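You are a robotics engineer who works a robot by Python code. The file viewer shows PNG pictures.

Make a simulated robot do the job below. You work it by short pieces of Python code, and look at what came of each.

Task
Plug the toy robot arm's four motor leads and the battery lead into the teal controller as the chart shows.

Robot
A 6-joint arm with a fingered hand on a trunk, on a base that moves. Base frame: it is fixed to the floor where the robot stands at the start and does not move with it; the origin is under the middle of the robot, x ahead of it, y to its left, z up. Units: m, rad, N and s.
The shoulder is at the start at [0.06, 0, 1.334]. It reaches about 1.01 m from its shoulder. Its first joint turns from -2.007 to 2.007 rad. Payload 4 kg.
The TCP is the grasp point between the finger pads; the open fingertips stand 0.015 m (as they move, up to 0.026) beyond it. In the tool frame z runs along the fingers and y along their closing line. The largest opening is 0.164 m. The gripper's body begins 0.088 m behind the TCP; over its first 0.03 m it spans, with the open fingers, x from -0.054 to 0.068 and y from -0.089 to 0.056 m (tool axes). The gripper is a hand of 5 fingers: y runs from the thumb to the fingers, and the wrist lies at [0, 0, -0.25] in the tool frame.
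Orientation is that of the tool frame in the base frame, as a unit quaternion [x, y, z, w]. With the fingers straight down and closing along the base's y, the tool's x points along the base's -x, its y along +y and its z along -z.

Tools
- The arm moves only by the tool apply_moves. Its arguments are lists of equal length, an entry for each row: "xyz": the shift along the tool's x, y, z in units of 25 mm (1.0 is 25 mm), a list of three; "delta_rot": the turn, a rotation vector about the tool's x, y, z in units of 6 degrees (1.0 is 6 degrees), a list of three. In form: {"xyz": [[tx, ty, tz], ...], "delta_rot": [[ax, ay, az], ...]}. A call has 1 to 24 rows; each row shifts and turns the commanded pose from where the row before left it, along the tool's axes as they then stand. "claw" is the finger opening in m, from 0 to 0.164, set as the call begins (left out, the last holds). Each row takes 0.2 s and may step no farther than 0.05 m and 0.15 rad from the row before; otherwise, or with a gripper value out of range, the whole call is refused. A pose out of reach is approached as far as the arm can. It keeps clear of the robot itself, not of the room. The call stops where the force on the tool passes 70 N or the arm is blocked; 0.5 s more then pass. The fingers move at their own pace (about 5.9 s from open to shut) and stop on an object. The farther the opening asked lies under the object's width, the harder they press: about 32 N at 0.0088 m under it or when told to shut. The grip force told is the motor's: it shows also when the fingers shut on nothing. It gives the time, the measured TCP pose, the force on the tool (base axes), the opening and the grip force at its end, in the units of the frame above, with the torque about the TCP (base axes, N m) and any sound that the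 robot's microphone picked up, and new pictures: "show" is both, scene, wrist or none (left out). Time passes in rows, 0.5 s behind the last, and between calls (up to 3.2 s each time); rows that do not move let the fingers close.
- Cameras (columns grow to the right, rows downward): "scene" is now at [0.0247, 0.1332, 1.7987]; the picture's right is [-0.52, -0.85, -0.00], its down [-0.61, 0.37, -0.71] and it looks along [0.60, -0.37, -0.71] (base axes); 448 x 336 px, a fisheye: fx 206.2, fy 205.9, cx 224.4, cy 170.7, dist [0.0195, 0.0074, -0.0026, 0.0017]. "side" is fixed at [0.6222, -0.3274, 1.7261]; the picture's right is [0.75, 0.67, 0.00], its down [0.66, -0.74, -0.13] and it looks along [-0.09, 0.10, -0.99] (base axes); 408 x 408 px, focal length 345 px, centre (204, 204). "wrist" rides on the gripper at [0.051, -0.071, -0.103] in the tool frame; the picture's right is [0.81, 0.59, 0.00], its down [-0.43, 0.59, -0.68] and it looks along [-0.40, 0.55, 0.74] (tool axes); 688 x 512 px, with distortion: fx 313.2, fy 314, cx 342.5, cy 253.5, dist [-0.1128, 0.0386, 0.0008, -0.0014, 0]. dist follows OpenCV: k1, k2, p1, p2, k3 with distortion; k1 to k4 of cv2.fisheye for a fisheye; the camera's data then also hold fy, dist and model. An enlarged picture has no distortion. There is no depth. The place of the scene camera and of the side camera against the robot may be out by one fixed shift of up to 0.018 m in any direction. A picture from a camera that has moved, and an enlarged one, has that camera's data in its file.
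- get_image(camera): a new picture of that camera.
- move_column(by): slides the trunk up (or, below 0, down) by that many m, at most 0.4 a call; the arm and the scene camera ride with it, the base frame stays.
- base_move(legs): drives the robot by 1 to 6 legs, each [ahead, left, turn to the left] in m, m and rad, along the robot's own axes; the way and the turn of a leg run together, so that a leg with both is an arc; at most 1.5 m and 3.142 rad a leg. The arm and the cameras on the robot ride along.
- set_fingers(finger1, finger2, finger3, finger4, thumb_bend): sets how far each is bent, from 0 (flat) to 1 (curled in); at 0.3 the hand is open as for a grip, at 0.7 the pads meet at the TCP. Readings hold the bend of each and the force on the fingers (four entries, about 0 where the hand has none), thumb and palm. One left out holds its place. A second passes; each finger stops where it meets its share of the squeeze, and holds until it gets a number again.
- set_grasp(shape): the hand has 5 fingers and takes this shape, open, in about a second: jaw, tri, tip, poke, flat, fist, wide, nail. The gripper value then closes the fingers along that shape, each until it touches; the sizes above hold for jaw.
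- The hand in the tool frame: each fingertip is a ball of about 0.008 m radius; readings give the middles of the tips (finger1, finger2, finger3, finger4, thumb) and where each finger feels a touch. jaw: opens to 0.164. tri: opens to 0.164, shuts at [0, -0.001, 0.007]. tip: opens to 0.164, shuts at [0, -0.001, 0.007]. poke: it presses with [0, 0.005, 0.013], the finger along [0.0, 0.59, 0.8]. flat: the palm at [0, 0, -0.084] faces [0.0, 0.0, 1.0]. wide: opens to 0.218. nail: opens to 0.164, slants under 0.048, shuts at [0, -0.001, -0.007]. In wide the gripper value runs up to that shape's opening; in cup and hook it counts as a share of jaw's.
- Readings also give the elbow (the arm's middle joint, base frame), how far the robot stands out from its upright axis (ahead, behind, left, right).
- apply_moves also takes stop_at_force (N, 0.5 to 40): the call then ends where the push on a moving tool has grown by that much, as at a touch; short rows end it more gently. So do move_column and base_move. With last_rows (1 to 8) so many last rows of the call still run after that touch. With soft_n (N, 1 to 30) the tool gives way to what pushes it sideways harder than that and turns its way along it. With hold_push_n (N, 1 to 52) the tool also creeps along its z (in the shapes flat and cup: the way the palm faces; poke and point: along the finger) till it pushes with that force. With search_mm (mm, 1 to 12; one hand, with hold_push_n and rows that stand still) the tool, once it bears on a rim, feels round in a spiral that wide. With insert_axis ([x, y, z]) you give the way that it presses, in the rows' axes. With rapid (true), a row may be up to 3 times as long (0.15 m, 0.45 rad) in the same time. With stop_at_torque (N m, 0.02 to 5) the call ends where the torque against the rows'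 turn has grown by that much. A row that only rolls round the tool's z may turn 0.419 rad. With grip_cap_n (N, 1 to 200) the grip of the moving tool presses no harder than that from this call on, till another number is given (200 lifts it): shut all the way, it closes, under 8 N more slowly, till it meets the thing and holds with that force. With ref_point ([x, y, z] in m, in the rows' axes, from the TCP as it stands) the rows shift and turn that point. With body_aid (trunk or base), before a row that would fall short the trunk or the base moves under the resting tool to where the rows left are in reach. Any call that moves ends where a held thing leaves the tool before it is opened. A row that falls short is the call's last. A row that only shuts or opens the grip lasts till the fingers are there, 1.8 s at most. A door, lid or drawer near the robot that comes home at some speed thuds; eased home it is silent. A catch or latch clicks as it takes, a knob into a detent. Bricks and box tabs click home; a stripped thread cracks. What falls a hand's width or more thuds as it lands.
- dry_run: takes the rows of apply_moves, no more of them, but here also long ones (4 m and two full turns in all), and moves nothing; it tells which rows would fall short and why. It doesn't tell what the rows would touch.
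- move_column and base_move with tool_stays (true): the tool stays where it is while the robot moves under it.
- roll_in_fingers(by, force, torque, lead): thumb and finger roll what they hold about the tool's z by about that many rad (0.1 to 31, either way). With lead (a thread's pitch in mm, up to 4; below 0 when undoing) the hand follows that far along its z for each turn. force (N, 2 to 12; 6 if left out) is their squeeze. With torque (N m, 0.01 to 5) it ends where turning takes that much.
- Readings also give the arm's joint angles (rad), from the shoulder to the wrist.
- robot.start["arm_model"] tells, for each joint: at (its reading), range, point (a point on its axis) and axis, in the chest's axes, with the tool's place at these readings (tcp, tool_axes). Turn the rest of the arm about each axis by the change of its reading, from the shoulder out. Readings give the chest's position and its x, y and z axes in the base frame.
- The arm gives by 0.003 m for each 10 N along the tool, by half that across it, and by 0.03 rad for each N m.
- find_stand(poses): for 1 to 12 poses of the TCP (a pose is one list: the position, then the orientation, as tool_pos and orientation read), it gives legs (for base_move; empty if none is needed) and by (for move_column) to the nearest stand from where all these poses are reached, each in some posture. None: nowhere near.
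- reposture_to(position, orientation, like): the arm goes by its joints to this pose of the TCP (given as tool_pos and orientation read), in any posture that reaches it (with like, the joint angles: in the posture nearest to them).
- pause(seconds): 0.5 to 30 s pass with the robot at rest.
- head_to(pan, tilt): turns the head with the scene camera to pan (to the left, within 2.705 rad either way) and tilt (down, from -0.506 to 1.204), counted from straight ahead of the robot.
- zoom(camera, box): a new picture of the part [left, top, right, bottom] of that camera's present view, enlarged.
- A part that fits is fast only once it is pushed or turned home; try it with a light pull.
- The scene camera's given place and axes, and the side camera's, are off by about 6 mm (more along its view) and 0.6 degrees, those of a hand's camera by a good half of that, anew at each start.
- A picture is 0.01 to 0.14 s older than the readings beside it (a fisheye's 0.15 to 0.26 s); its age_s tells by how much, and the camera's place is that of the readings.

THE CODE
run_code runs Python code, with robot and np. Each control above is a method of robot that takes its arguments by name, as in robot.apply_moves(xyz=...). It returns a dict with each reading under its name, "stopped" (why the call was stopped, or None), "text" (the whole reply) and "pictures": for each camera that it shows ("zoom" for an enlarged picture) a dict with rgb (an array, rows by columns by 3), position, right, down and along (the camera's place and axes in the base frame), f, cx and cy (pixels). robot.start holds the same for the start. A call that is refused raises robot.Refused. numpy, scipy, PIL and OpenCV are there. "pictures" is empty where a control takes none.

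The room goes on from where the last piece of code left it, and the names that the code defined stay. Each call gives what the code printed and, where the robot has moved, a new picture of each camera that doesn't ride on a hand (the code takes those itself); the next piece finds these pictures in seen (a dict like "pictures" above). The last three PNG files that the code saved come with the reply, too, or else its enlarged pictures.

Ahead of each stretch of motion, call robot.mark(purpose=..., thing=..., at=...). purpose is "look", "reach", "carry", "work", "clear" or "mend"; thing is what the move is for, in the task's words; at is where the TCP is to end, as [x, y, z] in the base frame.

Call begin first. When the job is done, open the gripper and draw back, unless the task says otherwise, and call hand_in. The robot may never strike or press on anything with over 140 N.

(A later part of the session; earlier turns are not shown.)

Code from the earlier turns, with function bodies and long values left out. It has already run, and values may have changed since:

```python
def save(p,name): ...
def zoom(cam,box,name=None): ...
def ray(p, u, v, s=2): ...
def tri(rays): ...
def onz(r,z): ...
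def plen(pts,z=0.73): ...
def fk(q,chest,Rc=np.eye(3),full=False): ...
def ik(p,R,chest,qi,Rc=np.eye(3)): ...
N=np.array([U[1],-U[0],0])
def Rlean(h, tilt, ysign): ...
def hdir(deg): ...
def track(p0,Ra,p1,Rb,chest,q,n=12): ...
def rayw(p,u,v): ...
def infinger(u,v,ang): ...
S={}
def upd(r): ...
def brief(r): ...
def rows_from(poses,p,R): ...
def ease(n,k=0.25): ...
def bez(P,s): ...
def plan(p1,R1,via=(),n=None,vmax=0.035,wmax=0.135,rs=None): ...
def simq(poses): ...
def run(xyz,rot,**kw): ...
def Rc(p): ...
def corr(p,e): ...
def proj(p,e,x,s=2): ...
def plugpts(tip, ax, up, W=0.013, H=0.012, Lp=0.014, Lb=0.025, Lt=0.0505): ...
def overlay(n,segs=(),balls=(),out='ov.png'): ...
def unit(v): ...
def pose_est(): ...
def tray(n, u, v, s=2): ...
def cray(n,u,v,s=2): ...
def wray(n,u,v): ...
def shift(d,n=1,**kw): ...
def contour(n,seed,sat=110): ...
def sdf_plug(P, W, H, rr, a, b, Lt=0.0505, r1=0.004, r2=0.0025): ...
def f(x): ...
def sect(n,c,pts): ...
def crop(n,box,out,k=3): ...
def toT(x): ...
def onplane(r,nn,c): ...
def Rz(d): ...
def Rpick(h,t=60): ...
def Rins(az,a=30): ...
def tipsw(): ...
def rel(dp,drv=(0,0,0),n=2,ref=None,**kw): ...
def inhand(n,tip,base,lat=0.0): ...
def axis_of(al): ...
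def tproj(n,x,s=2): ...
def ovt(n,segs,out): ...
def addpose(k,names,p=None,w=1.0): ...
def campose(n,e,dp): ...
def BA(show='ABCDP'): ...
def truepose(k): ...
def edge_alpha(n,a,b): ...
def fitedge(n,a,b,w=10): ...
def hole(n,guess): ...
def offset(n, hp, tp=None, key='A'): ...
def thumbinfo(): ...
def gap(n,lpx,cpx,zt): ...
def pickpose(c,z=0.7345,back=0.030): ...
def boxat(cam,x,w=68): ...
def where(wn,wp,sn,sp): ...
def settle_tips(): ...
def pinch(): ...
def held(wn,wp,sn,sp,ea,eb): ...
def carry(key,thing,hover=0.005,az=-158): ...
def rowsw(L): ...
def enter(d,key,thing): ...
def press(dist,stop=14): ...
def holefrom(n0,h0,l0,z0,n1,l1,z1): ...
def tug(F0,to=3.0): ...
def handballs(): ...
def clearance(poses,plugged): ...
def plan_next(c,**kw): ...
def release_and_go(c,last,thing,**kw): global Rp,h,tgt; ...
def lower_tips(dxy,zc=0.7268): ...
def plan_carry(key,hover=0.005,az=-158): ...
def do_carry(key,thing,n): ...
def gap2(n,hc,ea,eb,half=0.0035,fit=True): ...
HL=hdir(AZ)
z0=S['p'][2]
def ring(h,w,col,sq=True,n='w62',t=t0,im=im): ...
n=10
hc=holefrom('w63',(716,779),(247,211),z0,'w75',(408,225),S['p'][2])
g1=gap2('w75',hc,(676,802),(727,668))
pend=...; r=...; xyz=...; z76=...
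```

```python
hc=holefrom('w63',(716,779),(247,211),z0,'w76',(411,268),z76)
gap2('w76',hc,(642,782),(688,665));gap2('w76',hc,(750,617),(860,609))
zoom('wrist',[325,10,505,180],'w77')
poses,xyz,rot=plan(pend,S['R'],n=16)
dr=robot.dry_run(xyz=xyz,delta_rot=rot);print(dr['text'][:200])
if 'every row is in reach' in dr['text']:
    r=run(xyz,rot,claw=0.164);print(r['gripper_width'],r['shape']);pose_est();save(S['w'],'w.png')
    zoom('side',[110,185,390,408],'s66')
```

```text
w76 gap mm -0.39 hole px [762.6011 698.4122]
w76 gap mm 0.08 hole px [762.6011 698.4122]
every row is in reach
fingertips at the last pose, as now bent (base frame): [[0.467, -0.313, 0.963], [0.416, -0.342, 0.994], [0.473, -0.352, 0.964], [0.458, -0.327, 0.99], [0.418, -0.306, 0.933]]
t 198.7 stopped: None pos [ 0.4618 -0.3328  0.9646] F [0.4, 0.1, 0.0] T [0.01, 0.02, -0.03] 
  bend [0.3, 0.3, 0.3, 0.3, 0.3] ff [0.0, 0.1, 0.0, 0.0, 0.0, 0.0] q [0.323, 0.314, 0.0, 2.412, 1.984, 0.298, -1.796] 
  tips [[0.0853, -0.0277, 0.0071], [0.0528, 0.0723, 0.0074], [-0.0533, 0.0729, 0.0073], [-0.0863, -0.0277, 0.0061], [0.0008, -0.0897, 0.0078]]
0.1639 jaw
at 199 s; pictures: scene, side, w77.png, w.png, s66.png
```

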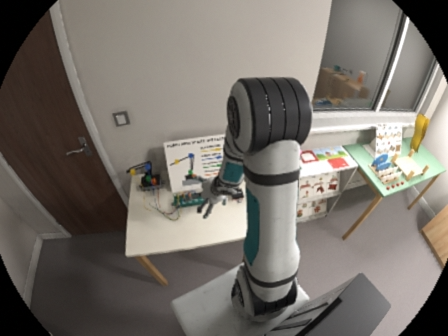

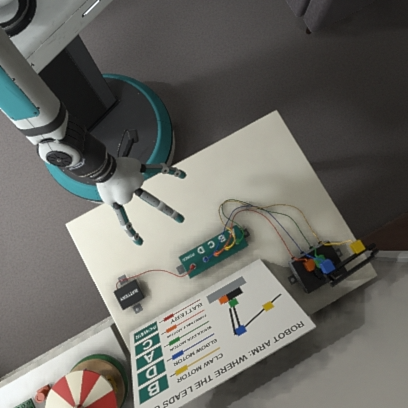

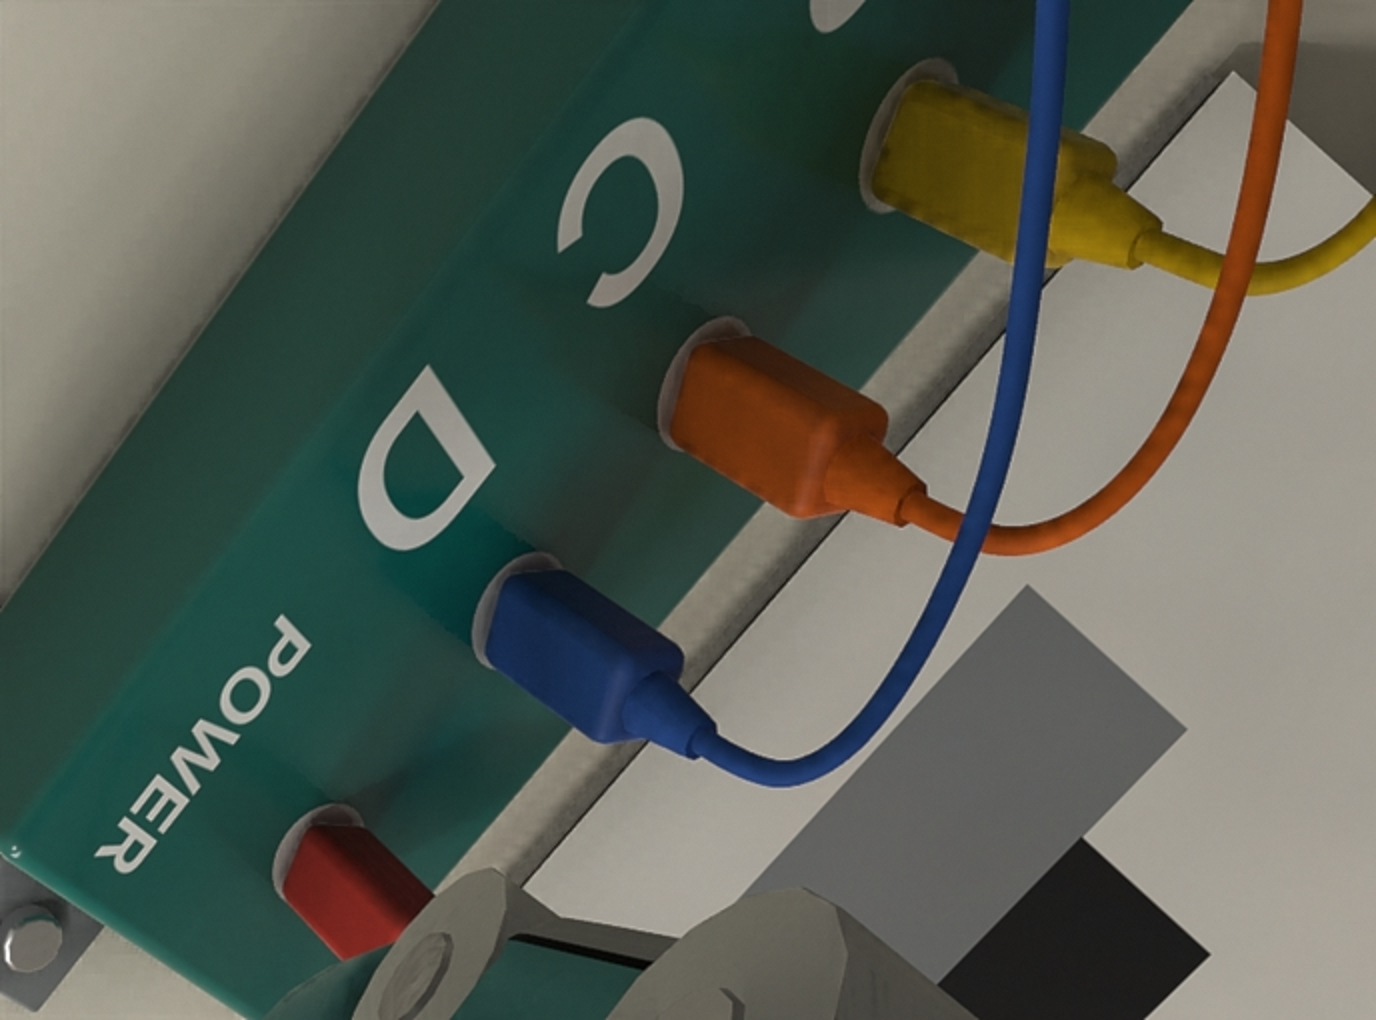

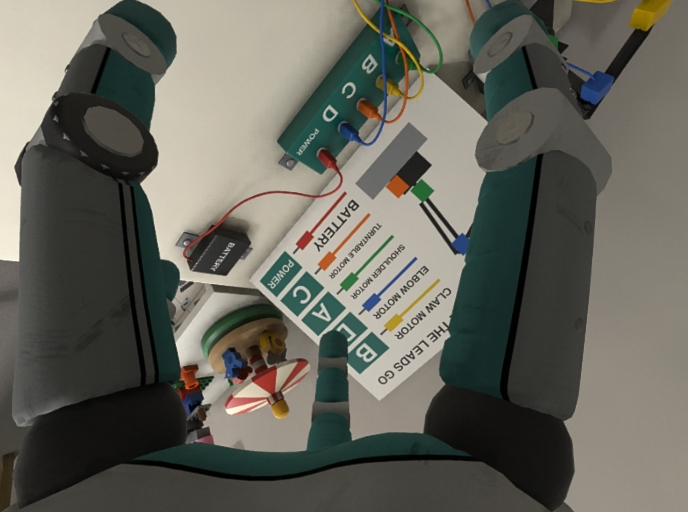

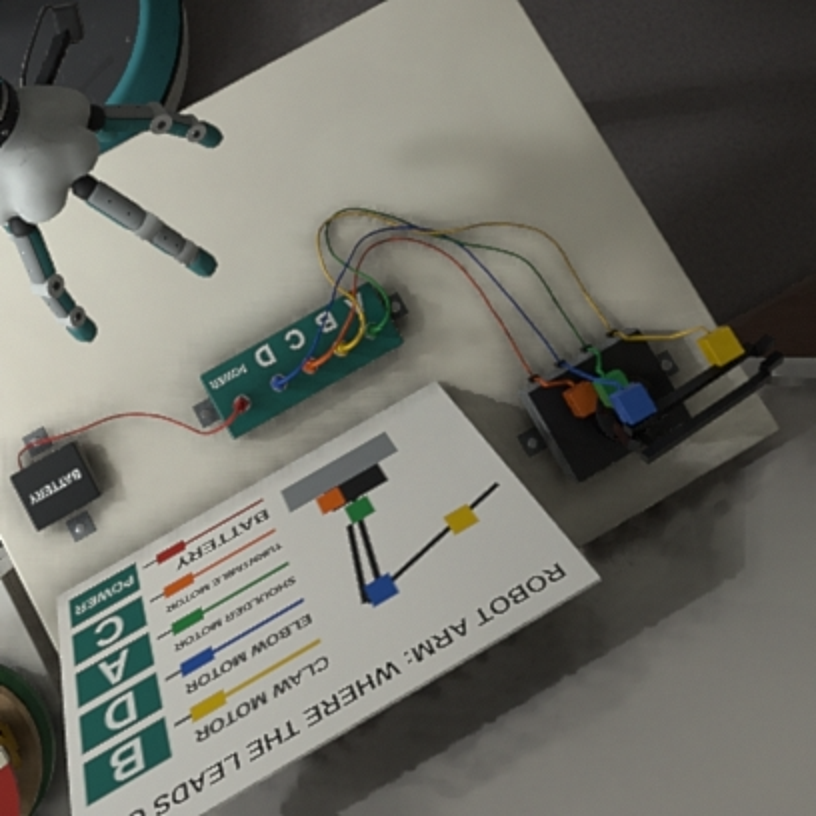

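```python
zoom('wrist',[290,25,450,185],'w78');zoom('wrist',[365,30,445,110],'w79');zoom('scene',[168,180,212,214],'c9')
```

```text
at 199 s; pictures: w78.png, w79.png, c9.png
```

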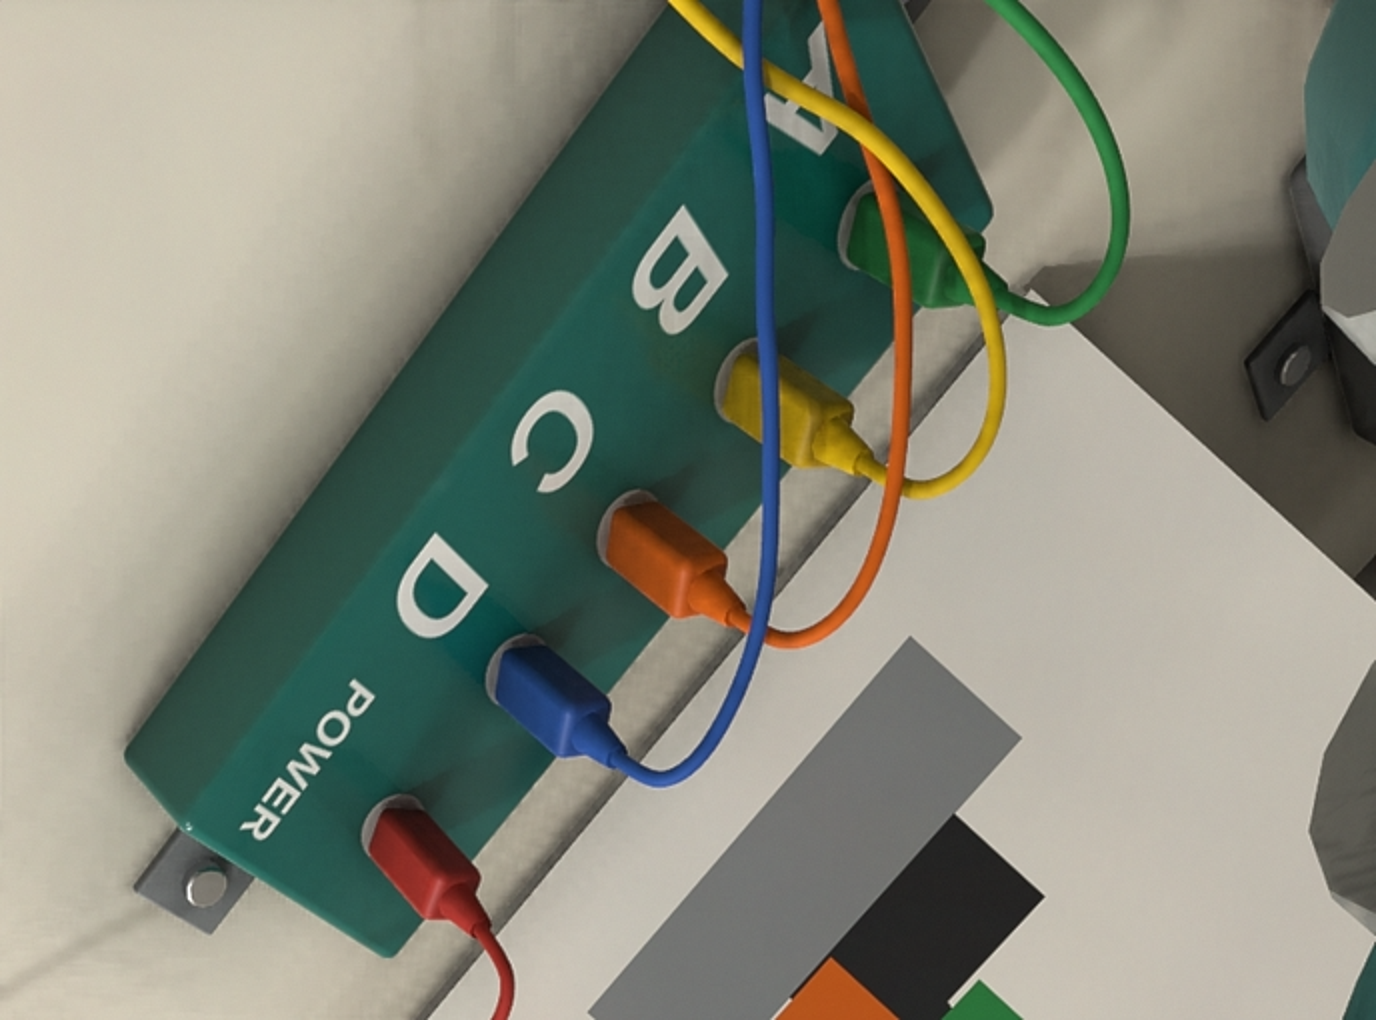

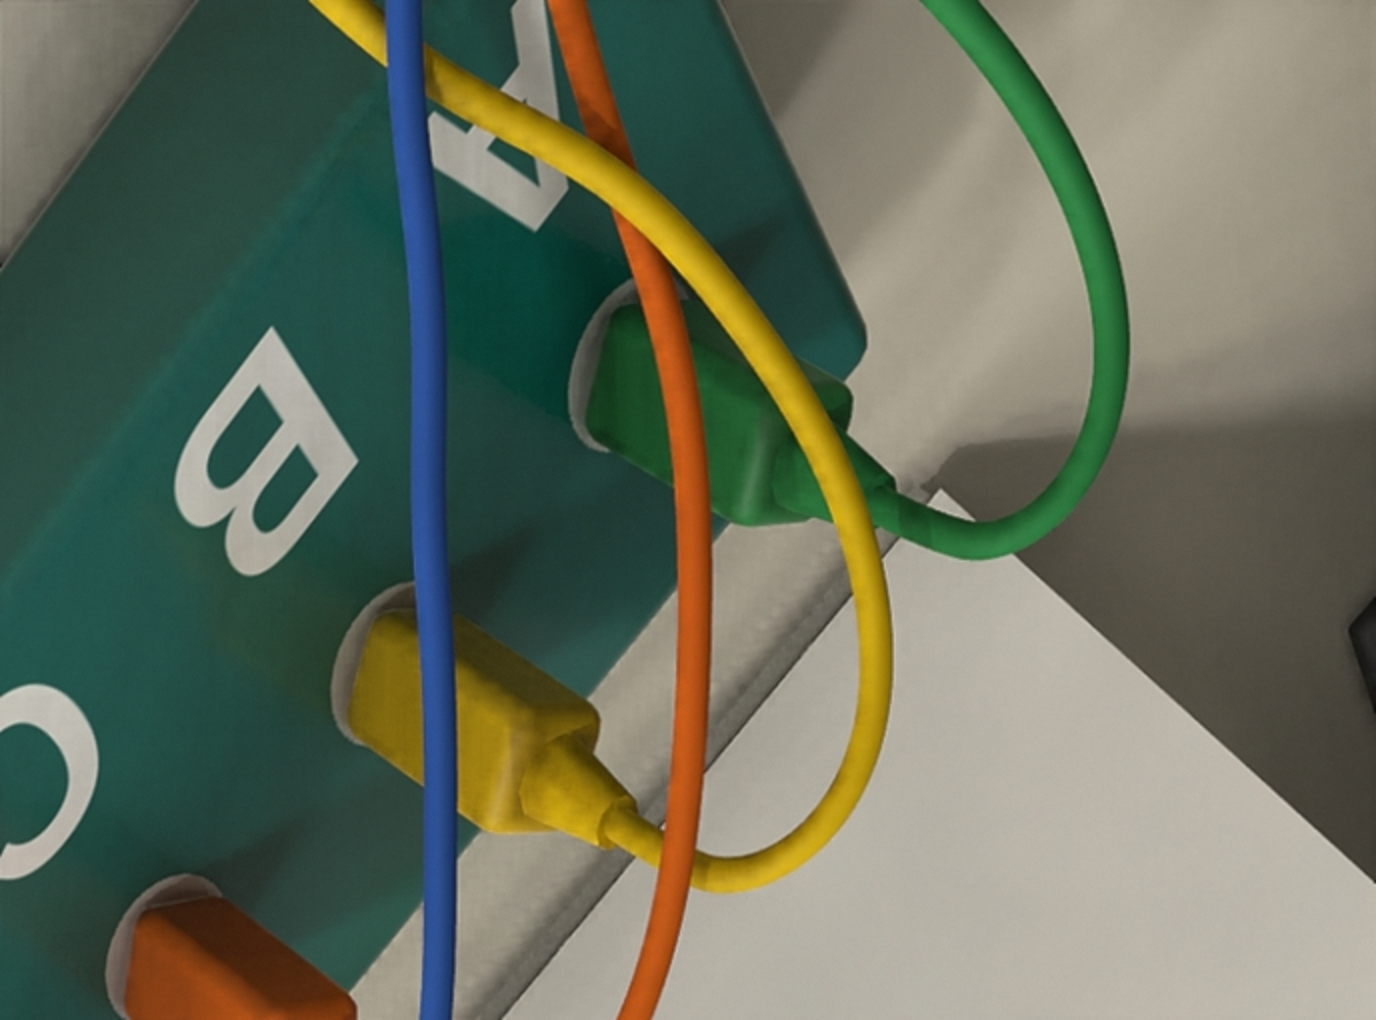

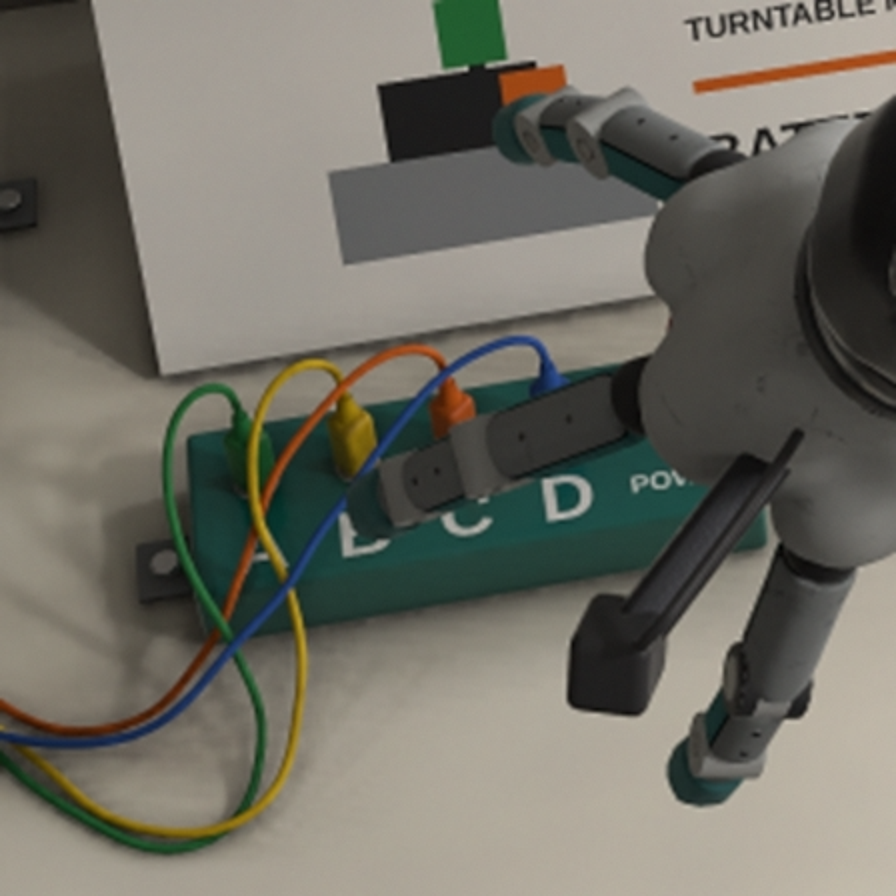

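Request:
hand_in()

```text
Handed in.
```

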